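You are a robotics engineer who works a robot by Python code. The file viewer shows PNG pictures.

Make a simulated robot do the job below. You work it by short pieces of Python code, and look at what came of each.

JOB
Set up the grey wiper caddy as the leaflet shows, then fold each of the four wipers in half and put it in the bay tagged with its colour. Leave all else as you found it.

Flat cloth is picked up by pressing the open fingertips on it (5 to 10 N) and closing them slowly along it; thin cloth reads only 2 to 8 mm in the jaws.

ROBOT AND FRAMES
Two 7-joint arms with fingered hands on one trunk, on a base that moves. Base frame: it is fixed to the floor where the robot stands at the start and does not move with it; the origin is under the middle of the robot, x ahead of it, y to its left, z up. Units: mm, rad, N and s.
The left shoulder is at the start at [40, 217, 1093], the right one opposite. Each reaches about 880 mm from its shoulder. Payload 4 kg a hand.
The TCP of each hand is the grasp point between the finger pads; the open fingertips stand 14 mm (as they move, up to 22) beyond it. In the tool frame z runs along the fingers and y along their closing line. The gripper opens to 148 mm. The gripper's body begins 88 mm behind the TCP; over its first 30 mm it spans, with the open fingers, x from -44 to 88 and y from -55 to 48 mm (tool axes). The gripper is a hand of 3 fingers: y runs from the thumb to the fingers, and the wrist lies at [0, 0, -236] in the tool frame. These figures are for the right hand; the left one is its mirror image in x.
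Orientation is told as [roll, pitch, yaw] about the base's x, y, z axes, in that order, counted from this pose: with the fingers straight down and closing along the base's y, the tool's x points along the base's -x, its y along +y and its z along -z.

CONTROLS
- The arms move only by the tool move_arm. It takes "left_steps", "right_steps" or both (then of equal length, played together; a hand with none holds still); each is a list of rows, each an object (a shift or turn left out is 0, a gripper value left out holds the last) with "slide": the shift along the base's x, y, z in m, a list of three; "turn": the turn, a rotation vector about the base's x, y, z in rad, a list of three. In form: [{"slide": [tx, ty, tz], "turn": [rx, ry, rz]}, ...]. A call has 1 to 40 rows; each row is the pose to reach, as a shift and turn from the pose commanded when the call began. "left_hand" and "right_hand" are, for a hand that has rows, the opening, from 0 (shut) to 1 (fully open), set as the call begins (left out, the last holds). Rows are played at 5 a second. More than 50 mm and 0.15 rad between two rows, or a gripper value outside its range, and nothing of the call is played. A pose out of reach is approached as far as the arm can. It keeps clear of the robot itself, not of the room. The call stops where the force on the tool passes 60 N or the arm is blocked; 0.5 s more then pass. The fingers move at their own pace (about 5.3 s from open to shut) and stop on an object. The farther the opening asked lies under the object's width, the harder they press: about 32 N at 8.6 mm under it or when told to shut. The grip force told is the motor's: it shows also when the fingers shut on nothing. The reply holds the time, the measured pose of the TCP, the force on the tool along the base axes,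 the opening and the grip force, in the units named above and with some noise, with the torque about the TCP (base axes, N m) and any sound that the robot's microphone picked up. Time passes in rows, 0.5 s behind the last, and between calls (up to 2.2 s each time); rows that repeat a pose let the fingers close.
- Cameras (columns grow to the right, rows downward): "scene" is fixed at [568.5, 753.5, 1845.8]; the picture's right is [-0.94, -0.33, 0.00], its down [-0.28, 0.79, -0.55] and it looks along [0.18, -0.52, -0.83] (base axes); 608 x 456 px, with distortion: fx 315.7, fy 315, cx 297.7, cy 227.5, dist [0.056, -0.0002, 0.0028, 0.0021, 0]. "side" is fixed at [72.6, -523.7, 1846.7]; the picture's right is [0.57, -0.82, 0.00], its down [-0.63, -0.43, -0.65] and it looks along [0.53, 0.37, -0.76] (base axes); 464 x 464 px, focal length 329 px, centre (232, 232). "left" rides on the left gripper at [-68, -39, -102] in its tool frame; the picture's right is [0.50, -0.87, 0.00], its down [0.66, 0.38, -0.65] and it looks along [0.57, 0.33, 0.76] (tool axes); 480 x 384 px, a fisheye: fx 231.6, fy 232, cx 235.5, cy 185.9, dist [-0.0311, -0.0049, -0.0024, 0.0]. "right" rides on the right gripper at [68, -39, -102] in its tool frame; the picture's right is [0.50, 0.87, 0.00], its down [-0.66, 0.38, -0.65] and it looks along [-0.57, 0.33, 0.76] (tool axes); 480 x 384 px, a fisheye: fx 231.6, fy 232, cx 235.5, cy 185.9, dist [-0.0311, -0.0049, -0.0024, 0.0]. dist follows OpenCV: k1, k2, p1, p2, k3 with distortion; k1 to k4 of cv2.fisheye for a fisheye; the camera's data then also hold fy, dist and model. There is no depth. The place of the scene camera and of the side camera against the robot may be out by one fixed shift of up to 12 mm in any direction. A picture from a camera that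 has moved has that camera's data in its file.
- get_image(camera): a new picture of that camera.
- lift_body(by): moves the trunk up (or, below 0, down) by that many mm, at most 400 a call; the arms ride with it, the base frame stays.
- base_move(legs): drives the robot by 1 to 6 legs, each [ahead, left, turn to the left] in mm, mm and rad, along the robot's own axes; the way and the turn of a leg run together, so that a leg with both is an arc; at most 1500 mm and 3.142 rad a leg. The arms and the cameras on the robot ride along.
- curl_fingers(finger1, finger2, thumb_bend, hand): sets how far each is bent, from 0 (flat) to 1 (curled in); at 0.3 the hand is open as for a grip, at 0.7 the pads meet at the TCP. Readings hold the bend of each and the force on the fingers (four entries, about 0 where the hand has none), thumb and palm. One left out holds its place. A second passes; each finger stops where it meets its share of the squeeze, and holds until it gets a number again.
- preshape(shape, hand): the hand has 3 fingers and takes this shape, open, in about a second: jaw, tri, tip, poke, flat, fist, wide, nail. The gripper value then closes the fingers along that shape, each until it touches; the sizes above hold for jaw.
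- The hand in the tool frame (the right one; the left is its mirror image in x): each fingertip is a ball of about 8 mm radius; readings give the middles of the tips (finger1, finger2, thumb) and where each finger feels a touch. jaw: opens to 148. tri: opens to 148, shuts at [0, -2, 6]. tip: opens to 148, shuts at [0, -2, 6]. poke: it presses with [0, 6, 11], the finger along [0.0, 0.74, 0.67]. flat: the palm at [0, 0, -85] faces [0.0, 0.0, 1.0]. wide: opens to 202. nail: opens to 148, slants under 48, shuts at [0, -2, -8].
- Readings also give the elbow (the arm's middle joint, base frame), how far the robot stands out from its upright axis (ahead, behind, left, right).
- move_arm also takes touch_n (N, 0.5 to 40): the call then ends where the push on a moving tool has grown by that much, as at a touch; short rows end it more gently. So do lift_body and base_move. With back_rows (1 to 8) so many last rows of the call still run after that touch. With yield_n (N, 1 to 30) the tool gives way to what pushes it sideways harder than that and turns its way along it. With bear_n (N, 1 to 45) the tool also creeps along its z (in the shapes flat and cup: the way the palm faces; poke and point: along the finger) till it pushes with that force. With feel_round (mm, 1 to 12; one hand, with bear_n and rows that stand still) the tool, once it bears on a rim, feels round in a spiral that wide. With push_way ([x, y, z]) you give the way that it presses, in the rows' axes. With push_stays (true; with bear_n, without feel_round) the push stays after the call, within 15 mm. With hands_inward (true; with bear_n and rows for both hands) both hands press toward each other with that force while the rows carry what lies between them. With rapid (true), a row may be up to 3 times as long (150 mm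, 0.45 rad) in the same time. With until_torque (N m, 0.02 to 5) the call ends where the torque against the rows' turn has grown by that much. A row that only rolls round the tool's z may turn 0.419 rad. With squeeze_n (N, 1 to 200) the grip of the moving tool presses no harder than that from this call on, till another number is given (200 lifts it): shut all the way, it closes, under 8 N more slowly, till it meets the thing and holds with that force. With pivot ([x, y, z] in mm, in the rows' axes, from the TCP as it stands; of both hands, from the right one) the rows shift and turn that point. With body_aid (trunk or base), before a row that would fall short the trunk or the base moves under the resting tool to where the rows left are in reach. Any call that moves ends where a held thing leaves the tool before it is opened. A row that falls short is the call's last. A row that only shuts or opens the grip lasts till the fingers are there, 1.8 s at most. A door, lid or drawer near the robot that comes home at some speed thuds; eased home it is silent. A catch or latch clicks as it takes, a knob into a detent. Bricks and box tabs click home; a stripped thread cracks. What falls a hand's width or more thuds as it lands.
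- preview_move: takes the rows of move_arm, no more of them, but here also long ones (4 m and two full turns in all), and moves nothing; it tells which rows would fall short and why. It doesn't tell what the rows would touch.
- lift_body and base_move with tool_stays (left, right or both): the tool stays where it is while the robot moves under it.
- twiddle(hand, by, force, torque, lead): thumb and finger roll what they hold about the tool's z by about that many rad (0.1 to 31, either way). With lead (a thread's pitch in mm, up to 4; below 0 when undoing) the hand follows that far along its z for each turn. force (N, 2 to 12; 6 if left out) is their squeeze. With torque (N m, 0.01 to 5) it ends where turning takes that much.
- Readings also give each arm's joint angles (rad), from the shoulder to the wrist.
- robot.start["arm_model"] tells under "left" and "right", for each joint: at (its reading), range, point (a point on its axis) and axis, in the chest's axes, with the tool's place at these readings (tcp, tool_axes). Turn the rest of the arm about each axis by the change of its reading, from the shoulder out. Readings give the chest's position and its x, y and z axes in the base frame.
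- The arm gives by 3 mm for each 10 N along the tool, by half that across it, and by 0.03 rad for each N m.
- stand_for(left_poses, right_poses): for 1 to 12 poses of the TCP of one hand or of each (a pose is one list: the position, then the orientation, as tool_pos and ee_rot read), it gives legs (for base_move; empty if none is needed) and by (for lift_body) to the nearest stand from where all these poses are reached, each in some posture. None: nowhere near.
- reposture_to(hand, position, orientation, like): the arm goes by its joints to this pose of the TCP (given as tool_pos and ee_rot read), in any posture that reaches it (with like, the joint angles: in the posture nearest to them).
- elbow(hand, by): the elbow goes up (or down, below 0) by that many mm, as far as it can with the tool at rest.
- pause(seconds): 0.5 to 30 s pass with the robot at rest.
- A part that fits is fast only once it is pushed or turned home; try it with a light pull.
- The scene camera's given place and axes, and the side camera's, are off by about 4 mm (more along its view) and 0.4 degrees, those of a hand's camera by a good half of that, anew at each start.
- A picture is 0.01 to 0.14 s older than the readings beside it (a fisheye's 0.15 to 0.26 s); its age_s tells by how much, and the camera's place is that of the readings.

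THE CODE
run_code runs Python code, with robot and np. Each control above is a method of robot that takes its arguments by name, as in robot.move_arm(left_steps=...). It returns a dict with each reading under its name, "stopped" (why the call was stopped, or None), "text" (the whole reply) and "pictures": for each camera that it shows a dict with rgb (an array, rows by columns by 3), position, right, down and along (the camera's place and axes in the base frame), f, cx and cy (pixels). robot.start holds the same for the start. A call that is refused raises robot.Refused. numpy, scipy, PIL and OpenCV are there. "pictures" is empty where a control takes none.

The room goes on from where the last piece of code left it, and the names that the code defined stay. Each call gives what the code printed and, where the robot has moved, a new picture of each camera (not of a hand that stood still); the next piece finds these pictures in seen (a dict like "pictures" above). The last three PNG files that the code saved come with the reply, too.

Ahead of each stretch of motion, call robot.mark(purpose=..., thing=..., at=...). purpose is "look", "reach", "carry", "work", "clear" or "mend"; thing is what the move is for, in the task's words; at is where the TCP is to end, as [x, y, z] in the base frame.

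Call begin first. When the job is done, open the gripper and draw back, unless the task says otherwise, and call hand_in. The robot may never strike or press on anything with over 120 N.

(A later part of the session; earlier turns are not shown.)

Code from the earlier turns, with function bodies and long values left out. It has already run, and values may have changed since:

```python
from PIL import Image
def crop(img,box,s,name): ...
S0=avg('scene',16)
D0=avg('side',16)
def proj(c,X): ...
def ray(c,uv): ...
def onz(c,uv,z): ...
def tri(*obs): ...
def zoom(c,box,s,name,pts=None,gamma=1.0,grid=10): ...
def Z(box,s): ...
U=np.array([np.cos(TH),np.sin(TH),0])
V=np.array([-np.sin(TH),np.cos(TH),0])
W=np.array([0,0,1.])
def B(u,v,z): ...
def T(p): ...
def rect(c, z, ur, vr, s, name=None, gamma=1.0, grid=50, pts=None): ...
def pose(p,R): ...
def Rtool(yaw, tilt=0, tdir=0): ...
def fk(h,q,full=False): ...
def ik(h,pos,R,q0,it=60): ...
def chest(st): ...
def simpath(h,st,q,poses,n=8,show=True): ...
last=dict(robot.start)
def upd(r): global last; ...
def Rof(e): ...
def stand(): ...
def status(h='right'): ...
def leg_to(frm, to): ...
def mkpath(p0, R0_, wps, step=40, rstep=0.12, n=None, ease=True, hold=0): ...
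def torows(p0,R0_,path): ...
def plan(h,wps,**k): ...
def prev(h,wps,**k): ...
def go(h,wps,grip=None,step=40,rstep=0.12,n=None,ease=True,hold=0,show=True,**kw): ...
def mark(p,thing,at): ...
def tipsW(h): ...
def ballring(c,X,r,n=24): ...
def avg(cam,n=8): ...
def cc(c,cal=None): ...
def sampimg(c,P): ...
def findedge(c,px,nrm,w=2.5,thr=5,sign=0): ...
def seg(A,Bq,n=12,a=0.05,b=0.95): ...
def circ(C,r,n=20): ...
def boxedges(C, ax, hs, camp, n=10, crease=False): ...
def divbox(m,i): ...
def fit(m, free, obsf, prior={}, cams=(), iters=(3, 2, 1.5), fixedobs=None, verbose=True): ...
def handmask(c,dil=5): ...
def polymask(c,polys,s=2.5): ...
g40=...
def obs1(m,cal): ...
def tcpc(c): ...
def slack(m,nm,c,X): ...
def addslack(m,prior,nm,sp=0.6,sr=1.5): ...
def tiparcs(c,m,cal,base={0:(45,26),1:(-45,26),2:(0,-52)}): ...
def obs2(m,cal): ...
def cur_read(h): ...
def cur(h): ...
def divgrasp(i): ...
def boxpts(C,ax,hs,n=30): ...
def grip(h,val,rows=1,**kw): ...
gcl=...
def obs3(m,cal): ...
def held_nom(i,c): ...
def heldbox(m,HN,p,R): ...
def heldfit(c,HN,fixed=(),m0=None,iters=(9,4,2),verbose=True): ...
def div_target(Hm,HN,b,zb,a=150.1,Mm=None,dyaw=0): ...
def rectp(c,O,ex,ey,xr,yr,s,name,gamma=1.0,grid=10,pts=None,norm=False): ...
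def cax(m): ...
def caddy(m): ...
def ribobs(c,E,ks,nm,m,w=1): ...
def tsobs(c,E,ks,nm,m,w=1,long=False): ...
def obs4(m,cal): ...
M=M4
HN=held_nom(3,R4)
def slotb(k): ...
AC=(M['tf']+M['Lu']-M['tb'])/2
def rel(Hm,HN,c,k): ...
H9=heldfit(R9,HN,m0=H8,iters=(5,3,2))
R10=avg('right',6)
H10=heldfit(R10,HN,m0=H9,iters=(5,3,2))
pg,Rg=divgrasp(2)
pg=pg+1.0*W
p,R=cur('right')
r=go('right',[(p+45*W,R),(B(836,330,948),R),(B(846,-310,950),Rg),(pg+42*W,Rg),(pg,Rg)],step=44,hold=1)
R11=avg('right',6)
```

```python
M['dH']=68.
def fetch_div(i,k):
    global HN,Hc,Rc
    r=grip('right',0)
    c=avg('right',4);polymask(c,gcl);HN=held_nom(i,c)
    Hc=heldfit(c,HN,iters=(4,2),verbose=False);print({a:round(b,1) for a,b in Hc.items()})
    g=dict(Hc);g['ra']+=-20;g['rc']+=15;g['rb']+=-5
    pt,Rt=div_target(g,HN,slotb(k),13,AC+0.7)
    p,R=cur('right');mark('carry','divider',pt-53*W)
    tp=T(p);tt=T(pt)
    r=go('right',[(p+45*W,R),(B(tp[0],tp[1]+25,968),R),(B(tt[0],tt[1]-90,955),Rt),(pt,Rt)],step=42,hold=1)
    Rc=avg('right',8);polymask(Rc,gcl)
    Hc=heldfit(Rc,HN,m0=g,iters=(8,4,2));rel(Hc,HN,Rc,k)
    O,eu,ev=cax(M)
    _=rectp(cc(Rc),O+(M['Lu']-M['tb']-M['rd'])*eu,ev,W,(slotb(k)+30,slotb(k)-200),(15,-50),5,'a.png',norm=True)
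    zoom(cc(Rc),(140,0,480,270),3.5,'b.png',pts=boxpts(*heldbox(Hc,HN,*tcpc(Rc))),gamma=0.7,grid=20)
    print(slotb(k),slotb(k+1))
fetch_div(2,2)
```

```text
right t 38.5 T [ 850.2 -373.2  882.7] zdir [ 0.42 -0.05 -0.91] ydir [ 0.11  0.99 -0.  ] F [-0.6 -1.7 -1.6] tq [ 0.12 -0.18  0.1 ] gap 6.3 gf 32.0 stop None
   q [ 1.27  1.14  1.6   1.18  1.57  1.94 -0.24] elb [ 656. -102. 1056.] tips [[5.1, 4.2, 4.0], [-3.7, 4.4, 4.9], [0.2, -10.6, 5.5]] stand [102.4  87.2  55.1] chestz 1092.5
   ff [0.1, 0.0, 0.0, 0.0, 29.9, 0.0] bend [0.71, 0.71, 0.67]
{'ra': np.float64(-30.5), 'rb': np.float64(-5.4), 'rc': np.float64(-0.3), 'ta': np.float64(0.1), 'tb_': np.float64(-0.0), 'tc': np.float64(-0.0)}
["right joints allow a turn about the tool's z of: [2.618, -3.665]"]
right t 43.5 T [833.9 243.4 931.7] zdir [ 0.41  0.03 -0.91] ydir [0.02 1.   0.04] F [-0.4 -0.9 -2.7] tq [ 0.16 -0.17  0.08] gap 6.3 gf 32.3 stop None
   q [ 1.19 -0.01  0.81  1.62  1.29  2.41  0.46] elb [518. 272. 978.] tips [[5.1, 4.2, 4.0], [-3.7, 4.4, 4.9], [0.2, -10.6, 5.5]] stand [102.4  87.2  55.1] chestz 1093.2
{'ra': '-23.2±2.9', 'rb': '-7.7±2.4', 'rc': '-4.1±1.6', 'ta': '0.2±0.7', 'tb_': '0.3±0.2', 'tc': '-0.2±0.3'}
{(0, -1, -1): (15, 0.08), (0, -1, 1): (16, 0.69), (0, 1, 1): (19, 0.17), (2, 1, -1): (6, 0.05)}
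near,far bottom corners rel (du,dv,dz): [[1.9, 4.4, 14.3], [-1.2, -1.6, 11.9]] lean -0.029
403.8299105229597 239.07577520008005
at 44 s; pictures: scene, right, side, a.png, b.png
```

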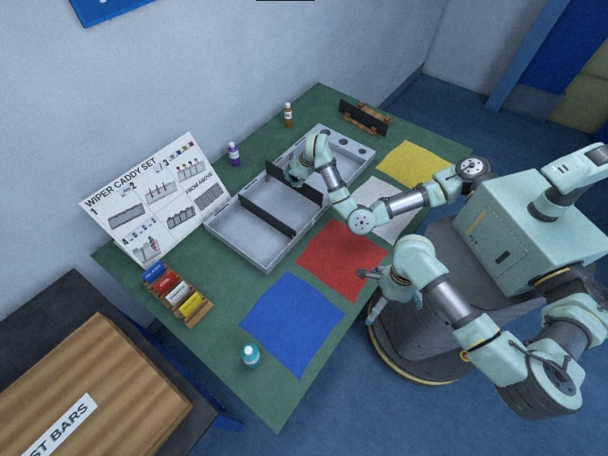

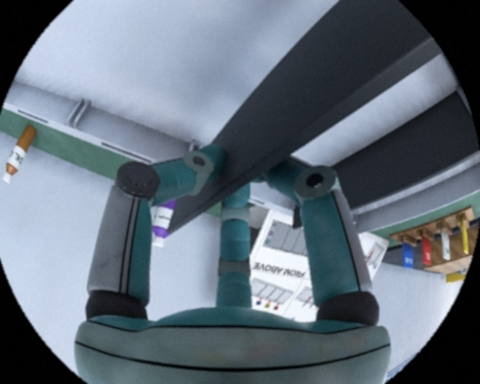

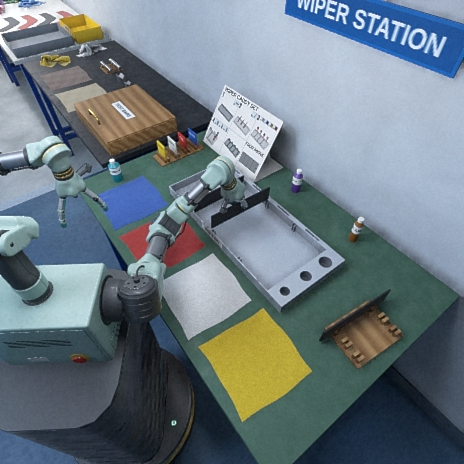

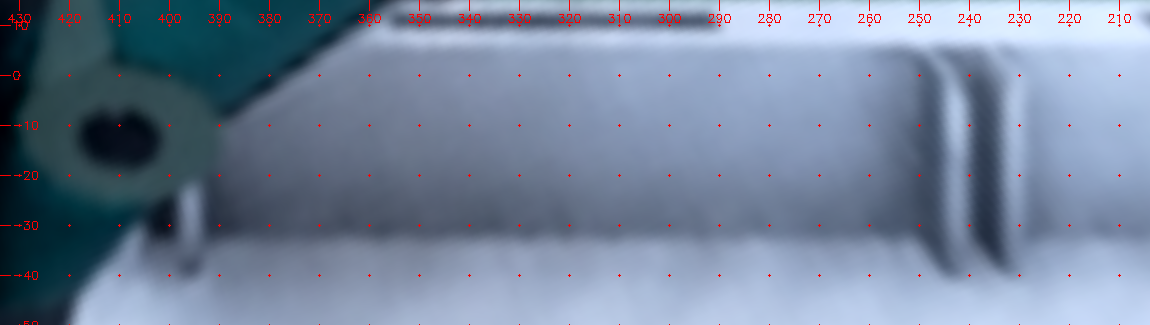

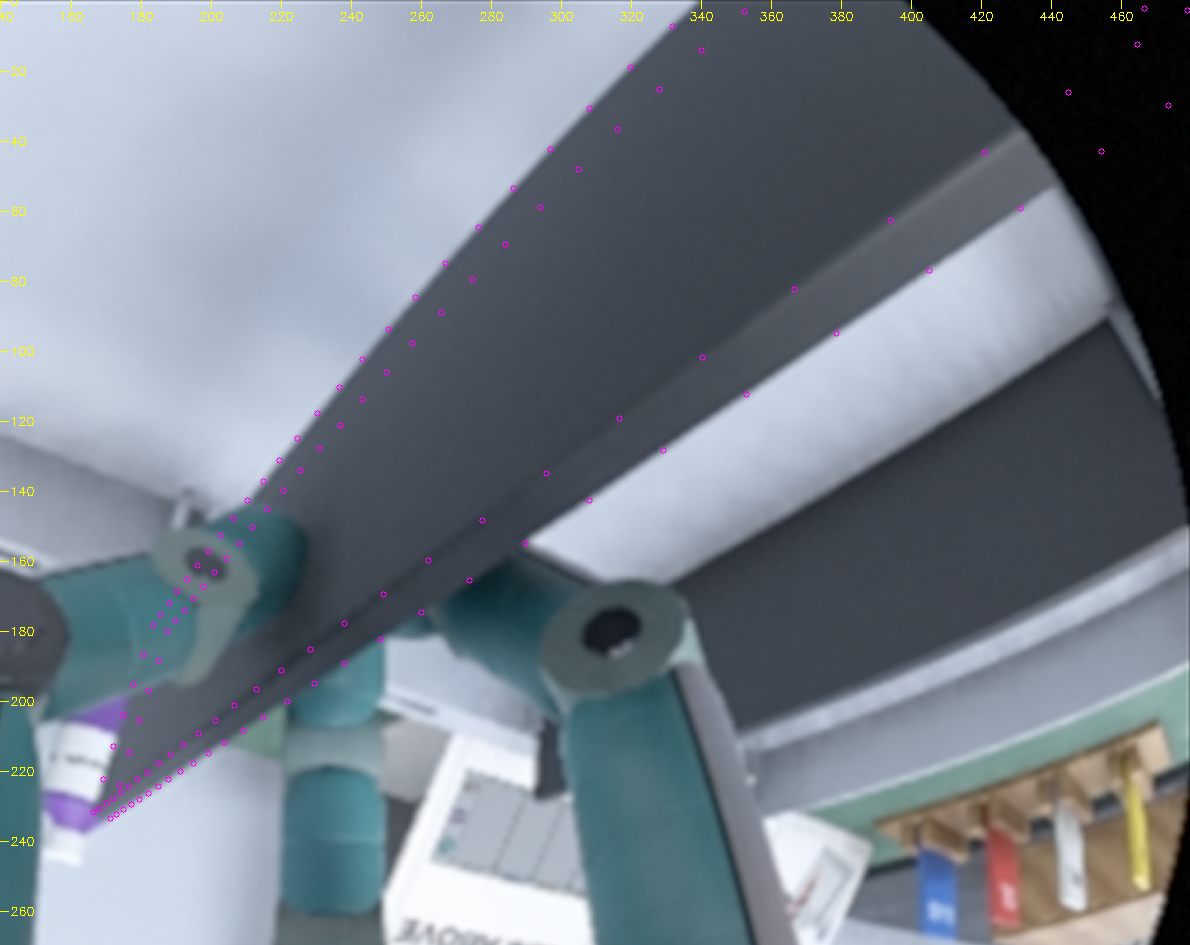

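```python
def localM(c,ribs,tags,edges=('oB','iB','fB'),verbose=True,sp=1.5):
    m=dict(M)
    def ob(m,cal):
        E,F=caddy(m)
        return [(c,k,*E[k],{'ws':0.6,'thr':3}) for k in edges]+ribobs(c,E,ribs,'',m)+tsobs(c,E,tags,'',m)
    pr={'u0':(M['u0'],sp),'v0':(M['v0'],sp*1.5),'zt':(M['zt'],0.7),'psi':(M['psi'],2)}
    m['v0']-=1
    mm,_,dd,_=fit(m,list(pr),ob,prior=pr,iters=(3,2.5,2),verbose=verbose)
    if verbose: print({k[2]:(len(r),round(float(np.median(r)),2)) for k,r in dd.items() if len(r)})
    return mm
Ml=localM(Rc,(2,3),(3,4))
def rel(Hm,HN,c,k,Mm=None):
    Mm=Mm or M
    C,ax,hs=heldbox(Hm,HN,*tcpc(c));O,eu,ev=cax(Mm);out=[]
    for s in(-1,1):
        X=C+s*hs[0]*ax[0]-hs[2]*ax[2]-O;out.append([X@eu-(M['tf'] if s<0 else M['Lu']-M['tb']),X@ev-slotb(k),X[2]])
    print('near,far bottom corners rel (du,dv,dz):',np.array(out).round(1).tolist(),'lean',round(float(ax[2]@ev),3));return np.array(out)
rel(Hc,HN,Rc,2,Ml)
print(M['u0'],M['v0'],M['zt'],M['psi'])
```

```text
{'u0': '684.3±0.5', 'v0': '-164.7±0.4', 'zt': '864.9±0.3', 'psi': '-5.5±1.2'}
{'oB': (13, -0.09), 'iB': (14, -0.09), 'fB': (13, 0.11), ('rb', 2, -1, 'o'): (2, -0.21), ('rb', 3, -1, 'i'): (8, -0.01), ('rb', 3, -1, 'o'): (7, 0.09), ('rb', 3, 1, 'i'): (7, -0.11), ('rb', 3, 1, 'o'): (8, -0.01), ('te', 3, -1): (3, 0.3), ('te', 4, -1): (3, 0.1), ('te', 4, 1): (3, 0.4)}
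near,far bottom corners rel (du,dv,dz): [[1.5, 6.7, 14.2], [-1.5, 0.7, 11.7]] lean -0.029
684.0495797956851 -162.4007414912065 864.7783233052468 -5.160810903065051
at 44 s; pictures: none, as the robot has not moved
```

```python
def caddy_fixed(Sx,Dx):
    def ob(m,cal):
        E,F=caddy(m)
        return [(Sx,k,*E[k],{}) for k in('oB','oR','iR','h1','h2','h3')]+[(Dx,k,*E[k],{}) for k in('oB','oR','oL','h1','h2','h3')]
    mm,_,_,_=fit(M,['u0','v0','psi'],ob,iters=(2,1.5));return mm
Sx=avg('scene',8);Dx=avg('side',8)
caddy_fixed(S0,D0);caddy_fixed(Sx,Dx)
def insert_div(k,Ml):
    global Hc,Rc
    p1,R1_=div_target(Hc,HN,slotb(k),5,AC+0.5,Ml);p2,_=div_target(Hc,HN,slotb(k),-10,AC+0.5,Ml)
    mark('carry','divider',p2-30*W)
    r=go('right',[(p1,R1_),(p1-2*W,R1_),(p2,R1_)],step=5,rstep=0.015,hold=1,touch_n=5)
    Rc=avg('right',6);polymask(Rc,gcl)
    Hc=heldfit(Rc,HN,m0=Hc,iters=(5,3,2));return rel(Hc,HN,Rc,k,Ml)
e=insert_div(2,Ml)
```

```text
{'u0': '684.2±0.2', 'v0': '-162.6±0.2', 'psi': '-4.6±0.9'}
{'u0': '684.1±0.2', 'v0': '-162.6±0.2', 'psi': '-4.1±0.9'}
["right joints allow a turn about the tool's z of: [2.618, -3.665]"]
right t 45.6 T [833.8 241.6 908.5] zdir [ 0.42  0.01 -0.91] ydir [0.   1.   0.02] F [ 0.  -0.1 -2.8] tq [ 0.12 -0.1   0.06] gap 6.3 gf 31.9 stop None
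   q [ 1.12 -0.01  0.79  1.64  1.36  2.38  0.49] elb [512. 265. 954.] tips [[5.1, 4.2, 4.0], [-4.8, 4.3, 5.1], [0.2, -10.6, 5.5]] stand [102.4  87.2  55.1] chestz 1093.2
{'ra': '-20.6±2.8', 'rb': '-7.0±2.4', 'rc': '-7.6±1.5', 'ta': '0.2±0.7', 'tb_': '0.2±0.2', 'tc': '-0.1±0.3'}
{(0, -1, -1): (15, 0.11), (0, -1, 1): (19, 0.75), (0, 1, 1): (19, 0.14), (2, 1, -1): (6, 0.14)}
near,far bottom corners rel (du,dv,dz): [[2.3, 0.8, -10.9], [-0.7, 0.3, -9.1]] lean -0.005
at 46 s; pictures: scene, right, side
```

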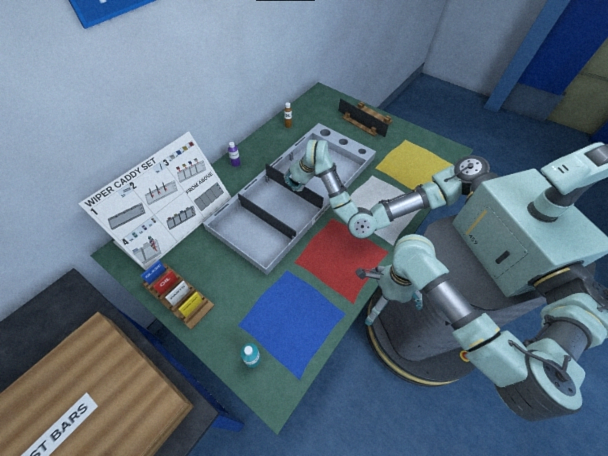

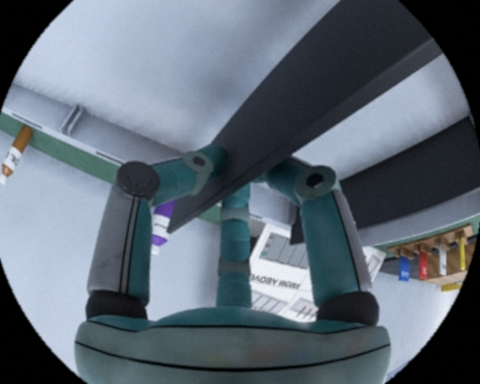

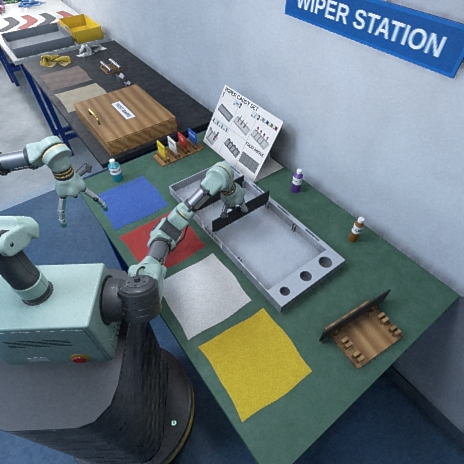

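```python
def home_div(k,e,Ml):
    global Hc,Rc
    p,R=cur('right');dz=41.2+e[:,2].mean()
    mark('work','divider',p-dz*W)
    r=go('right',[(p-(dz+10)*W,R)],step=4.5,touch_n=14)
    Rc=avg('right',6);polymask(Rc,gcl)
    Hc=heldfit(Rc,HN,m0=Hc,iters=(5,3,2),verbose=False);return rel(Hc,HN,Rc,k,Ml)
e2=home_div(2,e,Ml)
```

```text
["right joints allow a turn about the tool's z of: [2.443, -3.665]", "stopped in row 12 (right hand): the force on the tool changed by as much as was asked; the commanded pose now lies on the row's line, as far along as the tool got"]
right t 48.7 T [834.  242.  877.3] zdir [ 0.43  0.01 -0.9 ] ydir [0.   1.   0.01] F [-0.1  0.2 -0.1] tq [ 0.12 -0.17  0.08] gap 6.7 gf 32.1 stop stopped in row 12 (right hand): the force on the tool changed by as much as was asked; the commanded pose now lies on the row's line, as far along as the tool got
   q [ 1.03 -0.    0.76  1.64  1.47  2.34  0.57] elb [507. 252. 926.] tips [[4.7, 5.2, 4.5], [-4.8, 4.3, 5.1], [0.2, -10.6, 5.5]] stand [102.4  87.2  55.1] chestz 1093.1
near,far bottom corners rel (du,dv,dz): [[2.5, 2.3, -43.1], [-0.5, 1.0, -39.5]] lean -0.013
at 49 s; pictures: scene, right, side
```

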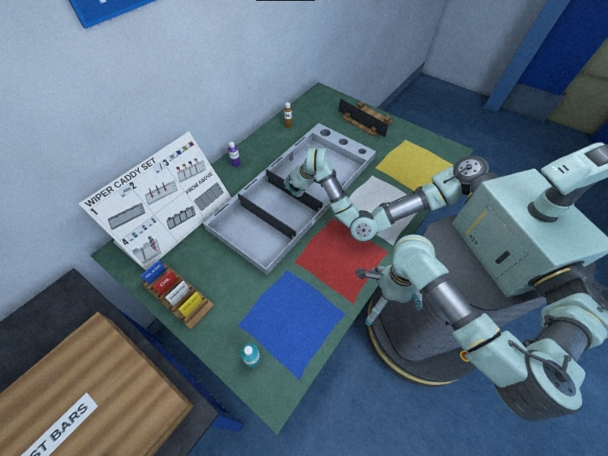

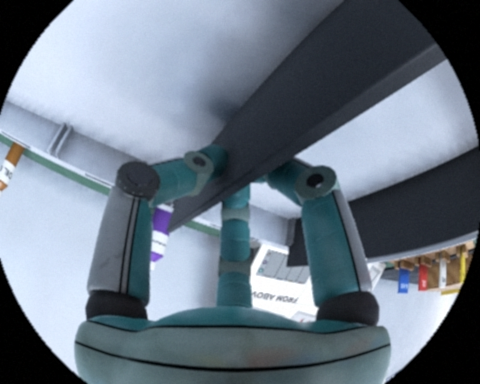

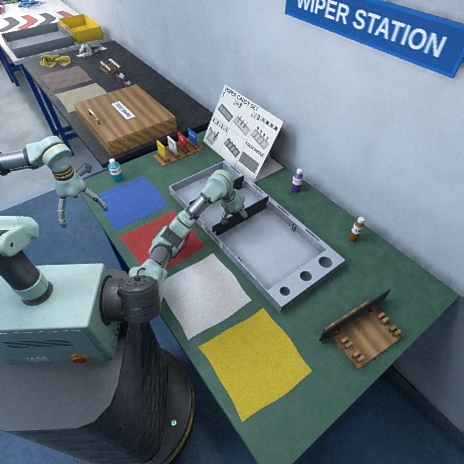

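```python
p,R=cur('right')
mark('clear','divider',p+50*W)
r=grip('right',36/148)
pg,Rg=divgrasp(1);pg=pg+1.0*W
mark('reach','divider',pg)
p,R=cur('right');tg=T(pg)
r=go('right',[(p+40*W,R),(B(836,170,942),R),(B(tg[0]-4,tg[1]+60,945),Rg),(pg+40*W,Rg),(pg,Rg)],step=44,hold=0)
print(T(pg))
fetch_div(1,3)
```

```text
right t 50.0 T [833.7 241.8 875.9] zdir [ 0.42  0.01 -0.91] ydir [0.   1.   0.02] F [-0.2 -0.1 -2.7] tq [ 0.02 -0.21  0.03] gap 36.3 gf 0.1 stop None
   q [1.04 0.   0.77 1.63 1.46 2.34 0.56] elb [508. 253. 928.] tips [[22.5, 13.6, 6.1], [-22.6, 13.5, 6.6], [-0.6, -26.1, 6.8]] stand [102.4  87.2  55.1] chestz 1093.2
   ff [0.1, 0.0, 0.0, 0.0, 0.0, 0.1] bend [0.6, 0.6, 0.6]
["right joints allow a turn about the tool's z of: [3.142, -2.618]"]
right t 54.6 T [ 853.9 -323.6  883.7] zdir [ 0.42 -0.05 -0.91] ydir [ 0.11  0.99 -0.  ] F [ 0.1 -0.5 -1.9] tq [ 0.07 -0.1   0.05] gap 36.6 gf 0.0 stop None
   q [ 1.24  1.    1.55  1.34  1.55  2.04 -0.28] elb [ 663.  -55. 1039.] tips [[22.9, 13.2, 6.1], [-22.6, 13.5, 6.6], [-0.6, -26.1, 6.8]] stand [102.4  87.2  55.1] chestz 1093.3
[ 853.66 -322.94  883.44]
right t 56.9 T [ 854.1 -322.9  883. ] zdir [ 0.42 -0.05 -0.91] ydir [ 0.11  0.99 -0.  ] F [-0.  -1.2 -1.6] tq [ 0.18 -0.1   0.09] gap 5.9 gf 32.0 stop None
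   q [ 1.24  1.    1.55  1.34  1.55  2.04 -0.28] elb [ 663.  -55. 1038.] tips [[4.3, 3.2, 5.2], [-3.8, 3.2, 4.9], [0.0, -12.0, 5.0]] stand [102.4  87.2  55.1] chestz 1093.3
   ff [0.0, 0.0, 0.0, 0.0, 29.3, 0.0] bend [0.71, 0.71, 0.67]
{'ra': np.float64(-27.5), 'rb': np.float64(-3.5), 'rc': np.float64(-3.3), 'ta': np.float64(-0.0), 'tb_': np.float64(-0.2), 'tc': np.float64(-0.7)}
["right joints allow a turn about the tool's z of: [3.316, -3.142]"]
right t 60.2 T [832.8  80.  932.3] zdir [ 0.42  0.04 -0.91] ydir [0.02 1.   0.05] F [ 0.1 -0.8 -3.5] tq [ 0.14 -0.14  0.09] gap 5.9 gf 32.1 stop None
   q [ 1.25  0.15  1.07  1.87  1.19  2.46 -0.09] elb [566. 234. 996.] tips [[4.3, 3.2, 5.2], [-3.8, 3.2, 4.9], [0.0, -12.0, 5.0]] stand [102.4  87.2  55.1] chestz 1094.2
{'ra': '-32.3±2.7', 'rb': '2.3±2.3', 'rc': '3.4±1.5', 'ta': '0.2±0.7', 'tb_': '-0.0±0.2', 'tc': '-0.4±0.3'}
{(0, -1, -1): (14, 0.1), (0, -1, 1): (18, 0.42), (0, 1, 1): (20, 0.27), (2, 1, -1): (6, 0.12)}
near,far bottom corners rel (du,dv,dz): [[2.0, 2.8, 14.5], [-1.0, -0.1, 11.8]] lean -0.016
239.07577520008005 74.3216398772004
at 60 s; pictures: scene, right, side, a.png, b.png
```

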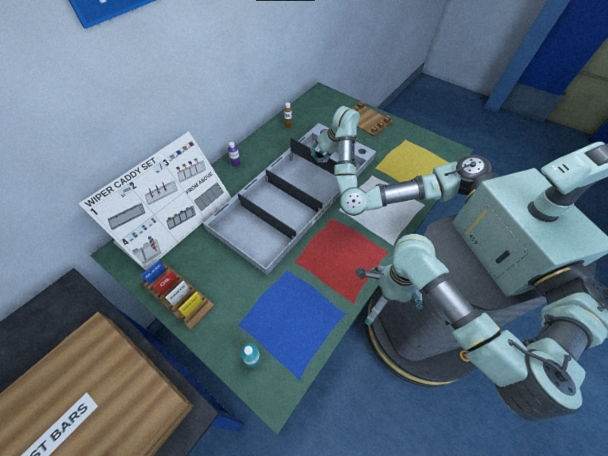

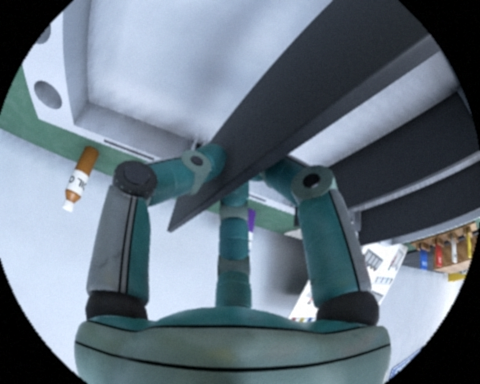

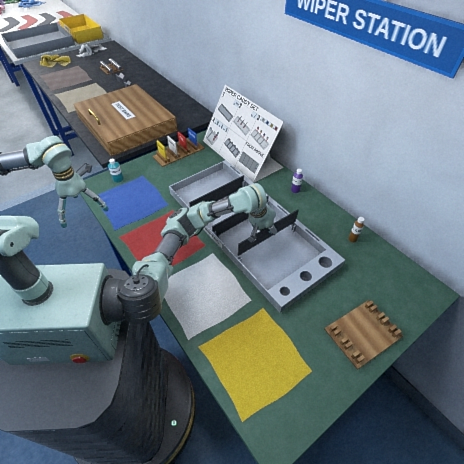

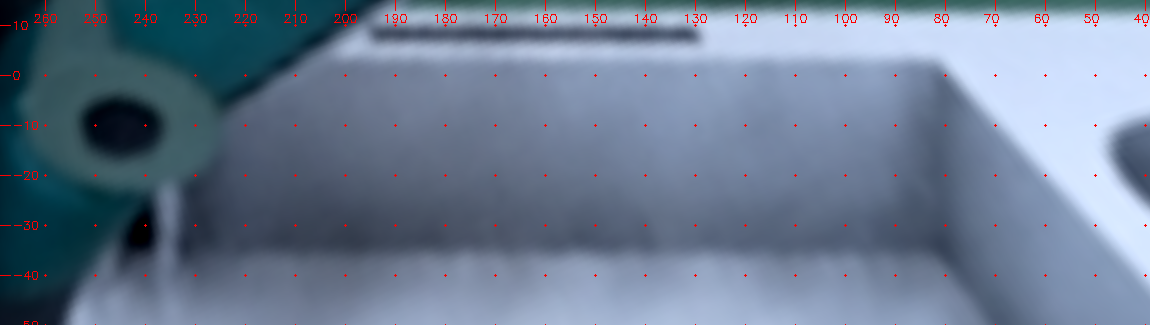

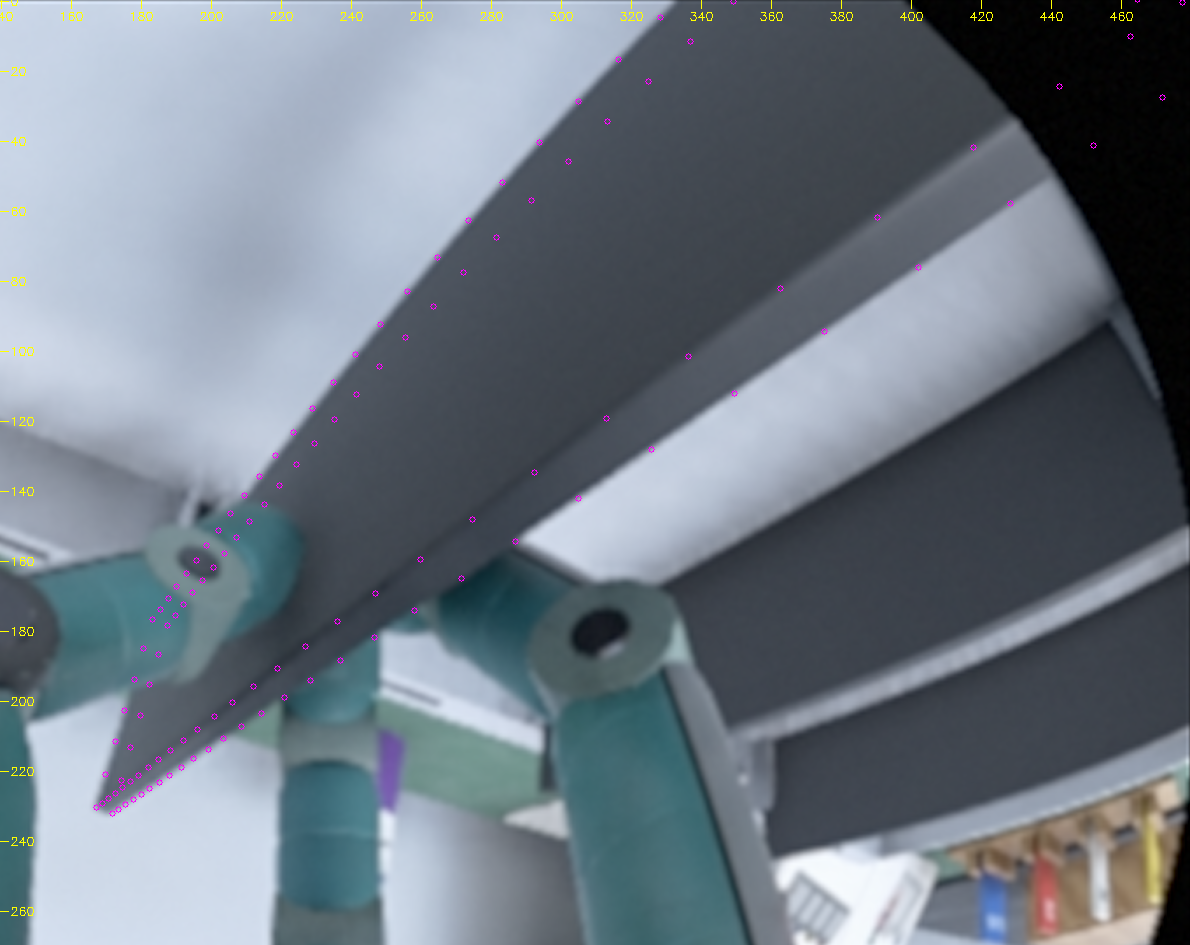

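```python
Rn=avg('right',8);polymask(Rn,gcl)
print(T(Rn['position']),T(Rc['position']),np.abs(Rn['fl']-Rc['fl']).mean(),Rn['age_s'],Rc['age_s'])
for c in (Rc,Rn):
    Ml=localM(c,(3,),(4,),edges=('oB','iB','fB','iR','h1','oR'),sp=2)
```

```text
[728.55  40.22 993.7 ] [728.55  40.22 993.7 ] 2.8037394205729167 0.228 0.228
{'u0': '682.8±0.4', 'v0': '-159.1±0.3', 'zt': '862.8±0.2', 'psi': '-7.2±1.0'}
{'oB': (13, -0.01), 'iB': (11, -0.11), 'fB': (8, 0.04), 'iR': (8, 0.01), 'h1': (20, -0.15), 'oR': (4, 0.09), ('rb', 3, -1, 'i'): (2, -0.42), ('rb', 3, -1, 'o'): (3, -0.17), ('rb', 3, 1, 'i'): (1, 0.53), ('te', 4, -1): (3, -0.1)}
{'u0': '682.7±0.4', 'v0': '-159.0±0.3', 'zt': '862.8±0.2', 'psi': '-7.3±1.0'}
{'oB': (13, -0.09), 'iB': (11, -0.19), 'fB': (8, 0.1), 'iR': (8, 0.01), 'h1': (20, -0.2), 'oR': (4, 0.11), ('rb', 3, -1, 'i'): (2, -0.46), ('rb', 3, -1, 'o'): (3, -0.21), ('rb', 3, 1, 'i'): (1, 0.49), ('te', 4, -1): (3, -0.1)}
at 60 s; pictures: none, as the robot has not moved
```

```python
r=upd(robot.pause(seconds=0.5));status('right')
Rn=avg('right',8);polymask(Rn,gcl)
print(T(Rn['position']),T(Rc['position']))
Ml=localM(Rn,(3,),(4,),edges=('oB','iB','fB','iR','h1','oR'),sp=2)
Rc=Rn;Hc=heldfit(Rc,HN,m0=Hc,iters=(4,2));e=rel(Hc,HN,Rc,3,Ml)
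```

```text
right t 60.7 T [832.9  80.2 932.3] zdir [ 0.42  0.04 -0.91] ydir [0.02 1.   0.05] F [ 0.  -0.7 -3.8] tq [ 0.13 -0.17  0.08] gap 5.9 gf 31.5 stop None
   q [ 1.25  0.15  1.07  1.87  1.19  2.46 -0.09] elb [566. 234. 996.] tips [[4.3, 3.2, 5.2], [-3.8, 3.2, 4.9], [0.0, -12.0, 5.0]] stand [102.4  87.2  55.1] chestz 1094.2
[728.77  40.19 993.7 ] [728.55  40.22 993.7 ]
{'u0': '683.5±0.4', 'v0': '-163.3±0.3', 'zt': '864.6±0.2', 'psi': '-5.3±1.0'}
{'oB': (13, 0.01), 'iB': (11, -0.09), 'fB': (8, 0.08), 'iR': (8, 0.08), 'h1': (20, -0.16), 'oR': (4, -0.04), ('rb', 3, -1, 'i'): (1, -0.46), ('rb', 3, -1, 'o'): (3, -0.26), ('rb', 3, 1, 'i'): (1, 0.83), ('te', 4, -1): (3, -0.11)}
{'ra': '-33.4±2.7', 'rb': '1.5±2.3', 'rc': '2.1±1.5', 'ta': '0.2±0.7', 'tb_': '0.0±0.2', 'tc': '-0.5±0.3'}
{(0, -1, -1): (14, 0.12), (0, -1, 1): (19, 0.43), (0, 1, 1): (20, 0.25), (2, 1, -1): (6, 0.11)}
near,far bottom corners rel (du,dv,dz): [[2.7, 3.9, 14.5], [-0.3, 1.2, 12.1]] lean -0.016
at 61 s; pictures: scene, side
```

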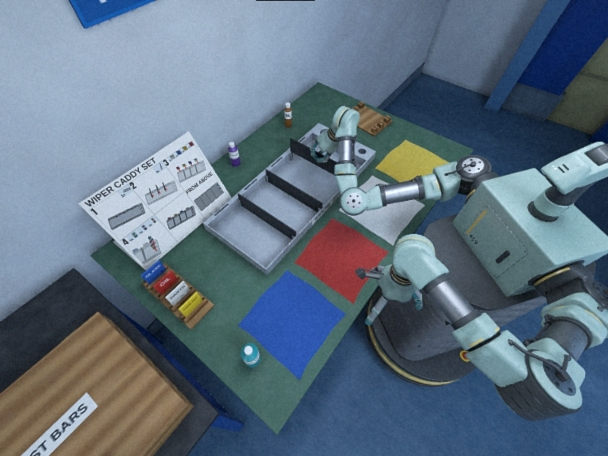

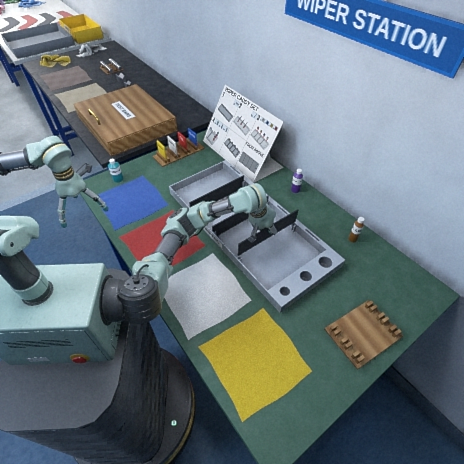

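```python
e=insert_div(3,Ml)
if abs(e[0,2]-e[1,2])<3.5 and e[:,2].max()<-6 and last['stopped'] is None:
    e2=home_div(3,e,Ml)
```

```text
["right joints allow a turn about the tool's z of: [3.142, -3.142]"]
right t 62.5 T [832.4  78.3 909.5] zdir [ 0.42  0.03 -0.91] ydir [0.01 1.   0.03] F [ 0.9 -0.5 -2.5] tq [ 0.1  -0.16  0.06] gap 5.9 gf 32.0 stop None
   q [ 1.17  0.14  1.07  1.89  1.26  2.45 -0.07] elb [561. 228. 969.] tips [[4.3, 3.2, 5.2], [-3.8, 3.2, 4.9], [0.0, -12.0, 5.0]] stand [102.4  87.2  55.1] chestz 1094.2
{'ra': '-40.0±3.9', 'rb': '4.9±4.8', 'rc': '-7.7±2.2', 'ta': '-0.3±0.7', 'tb_': '0.7±0.3', 'tc': '-0.7±0.5'}
{(0, -1, -1): (15, 0.25), (0, -1, 1): (11, 0.38), (0, 1, 1): (1, 0.05), (2, 1, -1): (6, 0.21)}
near,far bottom corners rel (du,dv,dz): [[1.9, 1.6, -8.9], [-1.1, -1.1, -10.4]] lean 0.006
["right joints allow a turn about the tool's z of: [3.142, -2.967]", "stopped in row 7 (right hand): the force on the tool changed by as much as was asked; the commanded pose now lies on the row's line, as far along as the tool got"]
right t 64.5 T [831.6  78.6 897.7] zdir [ 0.43  0.03 -0.9 ] ydir [0.01 1.   0.03] F [ 0.2 -0.8  0.8] tq [0.04 0.   0.05] gap 6.3 gf 31.9 stop stopped in row 7 (right hand): the force on the tool changed by as much as was asked; the commanded pose now lies on the row's line, as far along as the tool got
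   q [ 1.13  0.14  1.07  1.9   1.3   2.45 -0.05] elb [557. 223. 956.] tips [[4.9, 3.2, 3.9], [-4.3, 2.5, 5.9], [-0.4, -12.2, 3.6]] stand [102.4  87.2  55.1] chestz 1094.1
near,far bottom corners rel (du,dv,dz): [[-1.7, 3.0, -10.3], [-5.4, -3.7, -30.3]] lean 0.054
at 64 s; pictures: scene, right, side
```

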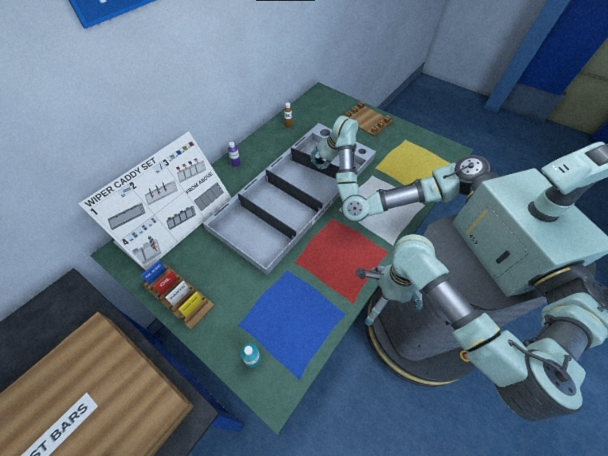

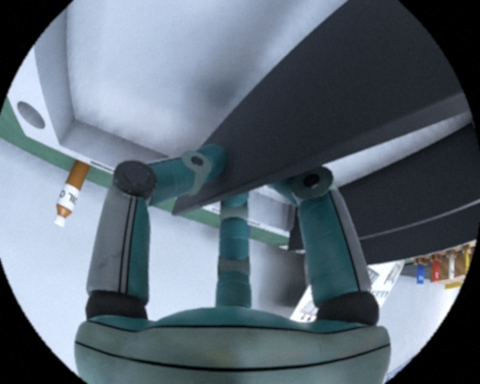

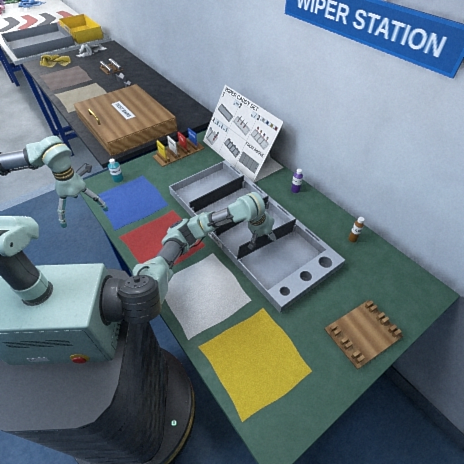

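```python
Rc=avg('right',8);polymask(Rc,gcl);Sx=avg('scene',12);Dx=avg('side',12)
g=dict(Hc);g.update(ra=-33,rb=150,rc=0,ta=0,tb_=0,tc=0)
def heldfit(c,HN,fixed=(),m0=None,iters=(9,4,2),verbose=True,loose=1):
    p,R=tcpc(c);m=dict(m0 or {k:0. for k in('ra','rb','rc','ta','tb_','tc')})
    def ob(m,cal):
        C,ax,hs=heldbox(m,HN,p,R);o=[]
        for k,e in boxedges(C,ax,hs,c['position'],n=14,crease=True).items():
            if k[0]==1 or (k[0]==2 and k[1]==-1): continue
            o.append((c,k,*e,{'thr':2.0,'ws':0.6 if (k[0]==0 and k[2]==1) else 1}))
        return o
    pr={'ra':(0,60),'rb':(m['rb'],60),'rc':(0,40),'ta':(0,0.7*loose),'tb_':(0,0.7),'tc':(0,0.6*loose)}
    mm,_,dd,meas=fit(m,list(m),ob,prior=pr,iters=iters,verbose=verbose)
    q={k[2]:(len(r),round(float(np.median(np.abs(r))),2)) for k,r in dd.items() if len(r)}
    if verbose: print(q)
    global FITQ;FITQ=q
    return mm
Hc=heldfit(Rc,HN,m0=g,iters=(10,6,3,2),loose=2);e=rel(Hc,HN,Rc,3,Ml)
bx=heldbox(Hc,HN,*tcpc(Rc))
zoom(cc(Rc),(140,0,480,270),3.5,'a.png',pts=boxpts(*bx),gamma=0.7,grid=20)
O,eu,ev=cax(M);E,F=caddy(M)
P0=F(5,slotb(3))
rp=[F(a,slotb(3)+s*5.7,0) for a in (4.5,9,14) for s in(-1,1)]+[F(0,slotb(3)+x,0) for x in range(-40,41,10)]
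o=[]
for c,c0,wb in ((Sx,S0,1),(S0,S0,0),(Dx,D0,1),(D0,D0,0)):
    x,y=proj(cc(c0),P0)[0].astype(int);zoom(cc(c),(x-18,y-22,x+18,y+12),16,'b.png',pts=rp+(boxpts(*bx,n=30) if wb else []));o.append(np.array(Image.open('b.png')))
Image.fromarray(np.vstack([np.hstack(o[:2]),np.hstack(o[2:])])).save('b.png')
caddy_fixed(Sx,Dx);
```

```text
{'ra': '-50.0±4.1', 'rb': '146.9±1.6', 'rc': '-0.3±1.6', 'ta': '0.6±1.3', 'tb_': '0.2±0.3', 'tc': '1.0±0.4'}
{(0, -1, -1): (18, 0.03), (0, -1, 1): (17, 0.23), (0, 1, 1): (16, 0.33), (2, 1, -1): (1, 0.6)}
near,far bottom corners rel (du,dv,dz): [[-3.4, -0.6, 1.2], [-9.3, -0.4, -40.1]] lean 0.018
{'u0': '684.1±0.2', 'v0': '-162.5±0.2', 'psi': '-4.4±0.9'}
at 64 s; pictures: a.png, b.png
```

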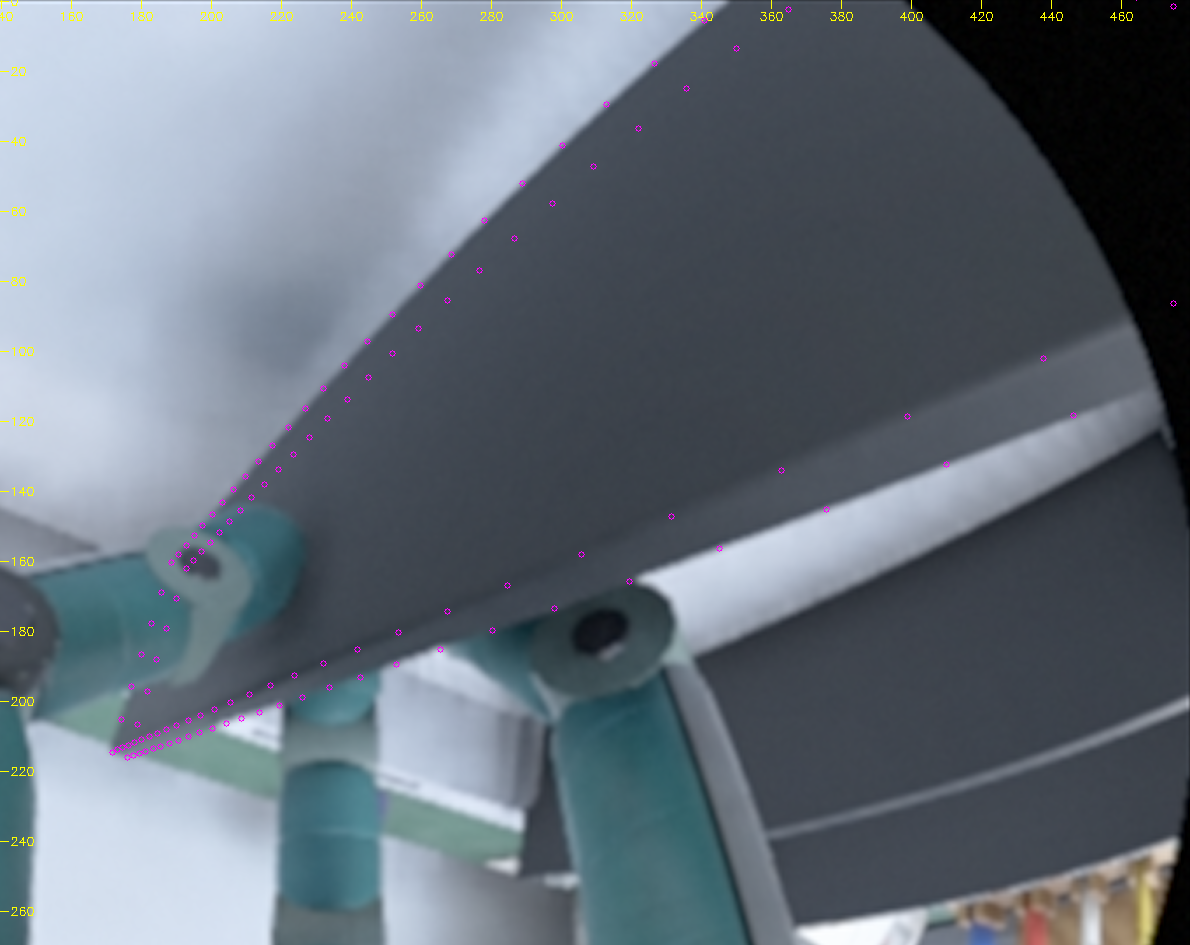

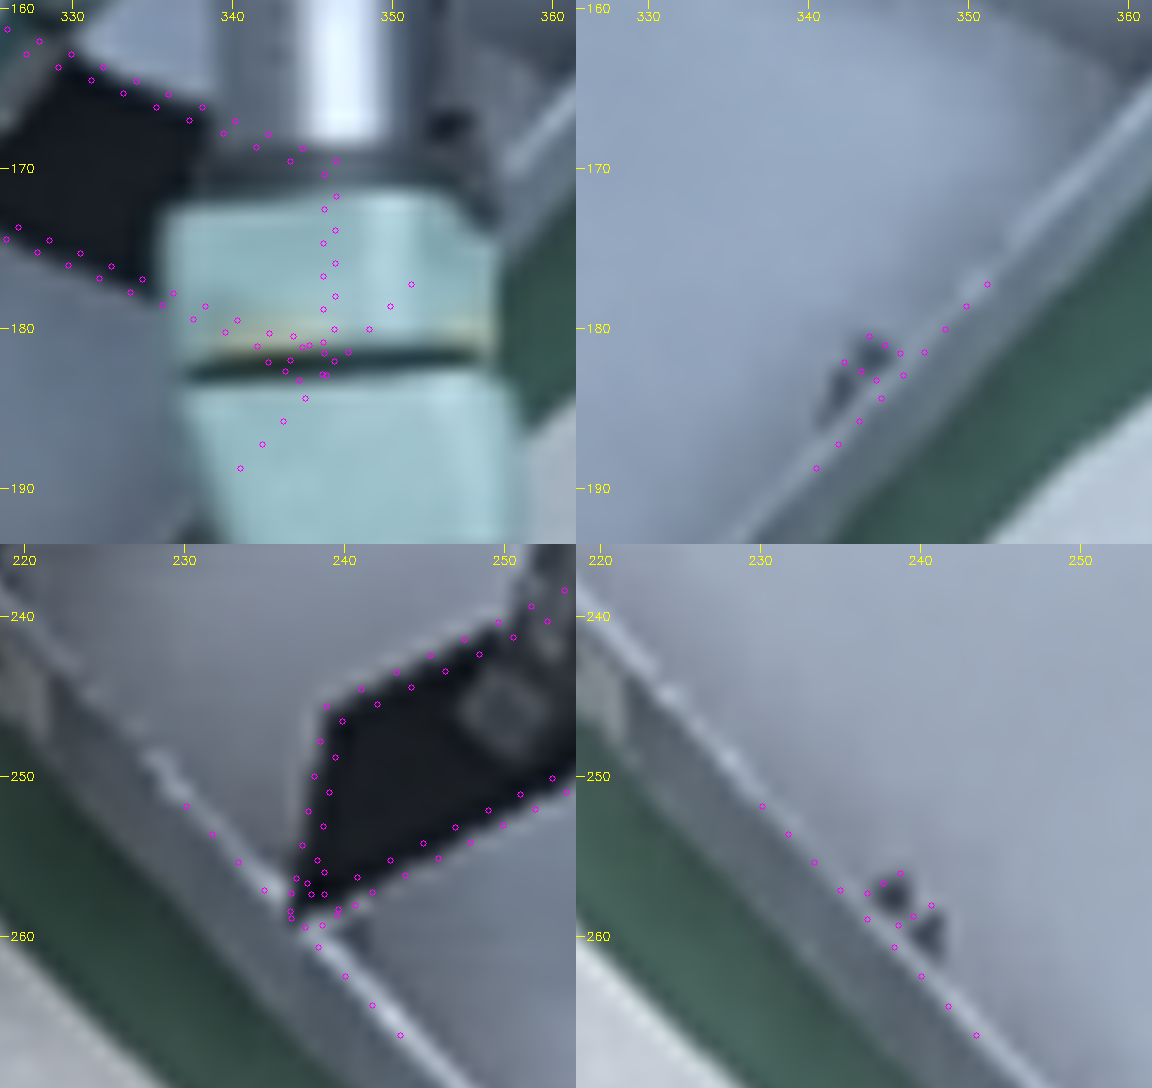

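```python
def div_target(Hm,HN,b,zb,a=150.1,Mm=None,pitch=0):
    Mm=Mm or M;E,F=caddy(Mm);ps=Mm['psi']/1000
    eu=np.cos(ps)*U+np.sin(ps)*V;ev=-np.sin(ps)*U+np.cos(ps)*V
    e0=np.cos(pitch)*eu-np.sin(pitch)*W;e2=np.cos(pitch)*W+np.sin(pitch)*eu
    C,ax,hs=heldbox(Hm,HN,np.zeros(3),np.eye(3))
    R=np.array([e0,ev,e2]).T@np.array(ax)
    u_,_,v_=np.linalg.svd(R);R=u_@v_
    return F(a,b,zb)+hs[2]*e2-R@C,R
Hc['ta']=-0.5
pa,Ra=div_target(Hc,HN,slotb(3),-5,AC-1.5,Ml,0.06)
pb,Rb=div_target(Hc,HN,slotb(3),-5,AC+1.6,Ml,0.05)
pc,Rcc=div_target(Hc,HN,slotb(3),-12,AC+1.3,Ml,0.0)
print(T(cur('right')[0]),T(pa),T(pb),T(pc))
mark('mend','divider',pc)
r=go('right',[(pa,Ra),(pb,Rb),(pc,Rcc)],step=4,rstep=0.022,hold=2,touch_n=8)
Rc=avg('right',6);polymask(Rc,gcl)
Hc=heldfit(Rc,HN,m0=Hc,iters=(8,5,3,2),loose=2);e=rel(Hc,HN,Rc,3,Ml)
zoom(cc(Rc),(140,0,480,270),3.5,'a.png',pts=boxpts(*heldbox(Hc,HN,*tcpc(Rc))),gamma=0.7,grid=20)
```

```text
[831.59  78.64 897.73] [833.07  78.24 912.53] [835.64  78.23 912.53] [832.69  78.24 905.49]
["right joints allow a turn about the tool's z of: [2.967, -2.967]"]
right t 67.0 T [831.3  78.3 904.7] zdir [ 0.55  0.04 -0.83] ydir [0.   1.   0.05] F [-3.7 -1.  -2.6] tq [ 0.15 -0.15  0.08] gap 6.3 gf 32.4 stop None
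   q [1.04 0.13 1.03 2.02 1.46 2.45 0.  ] elb [546. 216. 927.] tips [[4.9, 3.2, 3.9], [-4.6, 2.9, 5.1], [-0.4, -12.2, 3.6]] stand [102.4  87.2  55.1] chestz 1094.2
{'ra': '-49.4±3.6', 'rb': '82.1±2.0', 'rc': '-1.3±1.7', 'ta': '1.2±1.3', 'tb_': '0.5±0.2', 'tc': '-0.2±0.4'}
{(0, -1, -1): (17, 0.12), (0, -1, 1): (14, 0.5), (0, 1, 1): (19, 0.22), (2, 1, -1): (3, 0.47)}
near,far bottom corners rel (du,dv,dz): [[6.4, 1.1, -22.1], [2.9, -0.0, -5.0]] lean -0.003
at 67 s; pictures: scene, right, side, a.png
```

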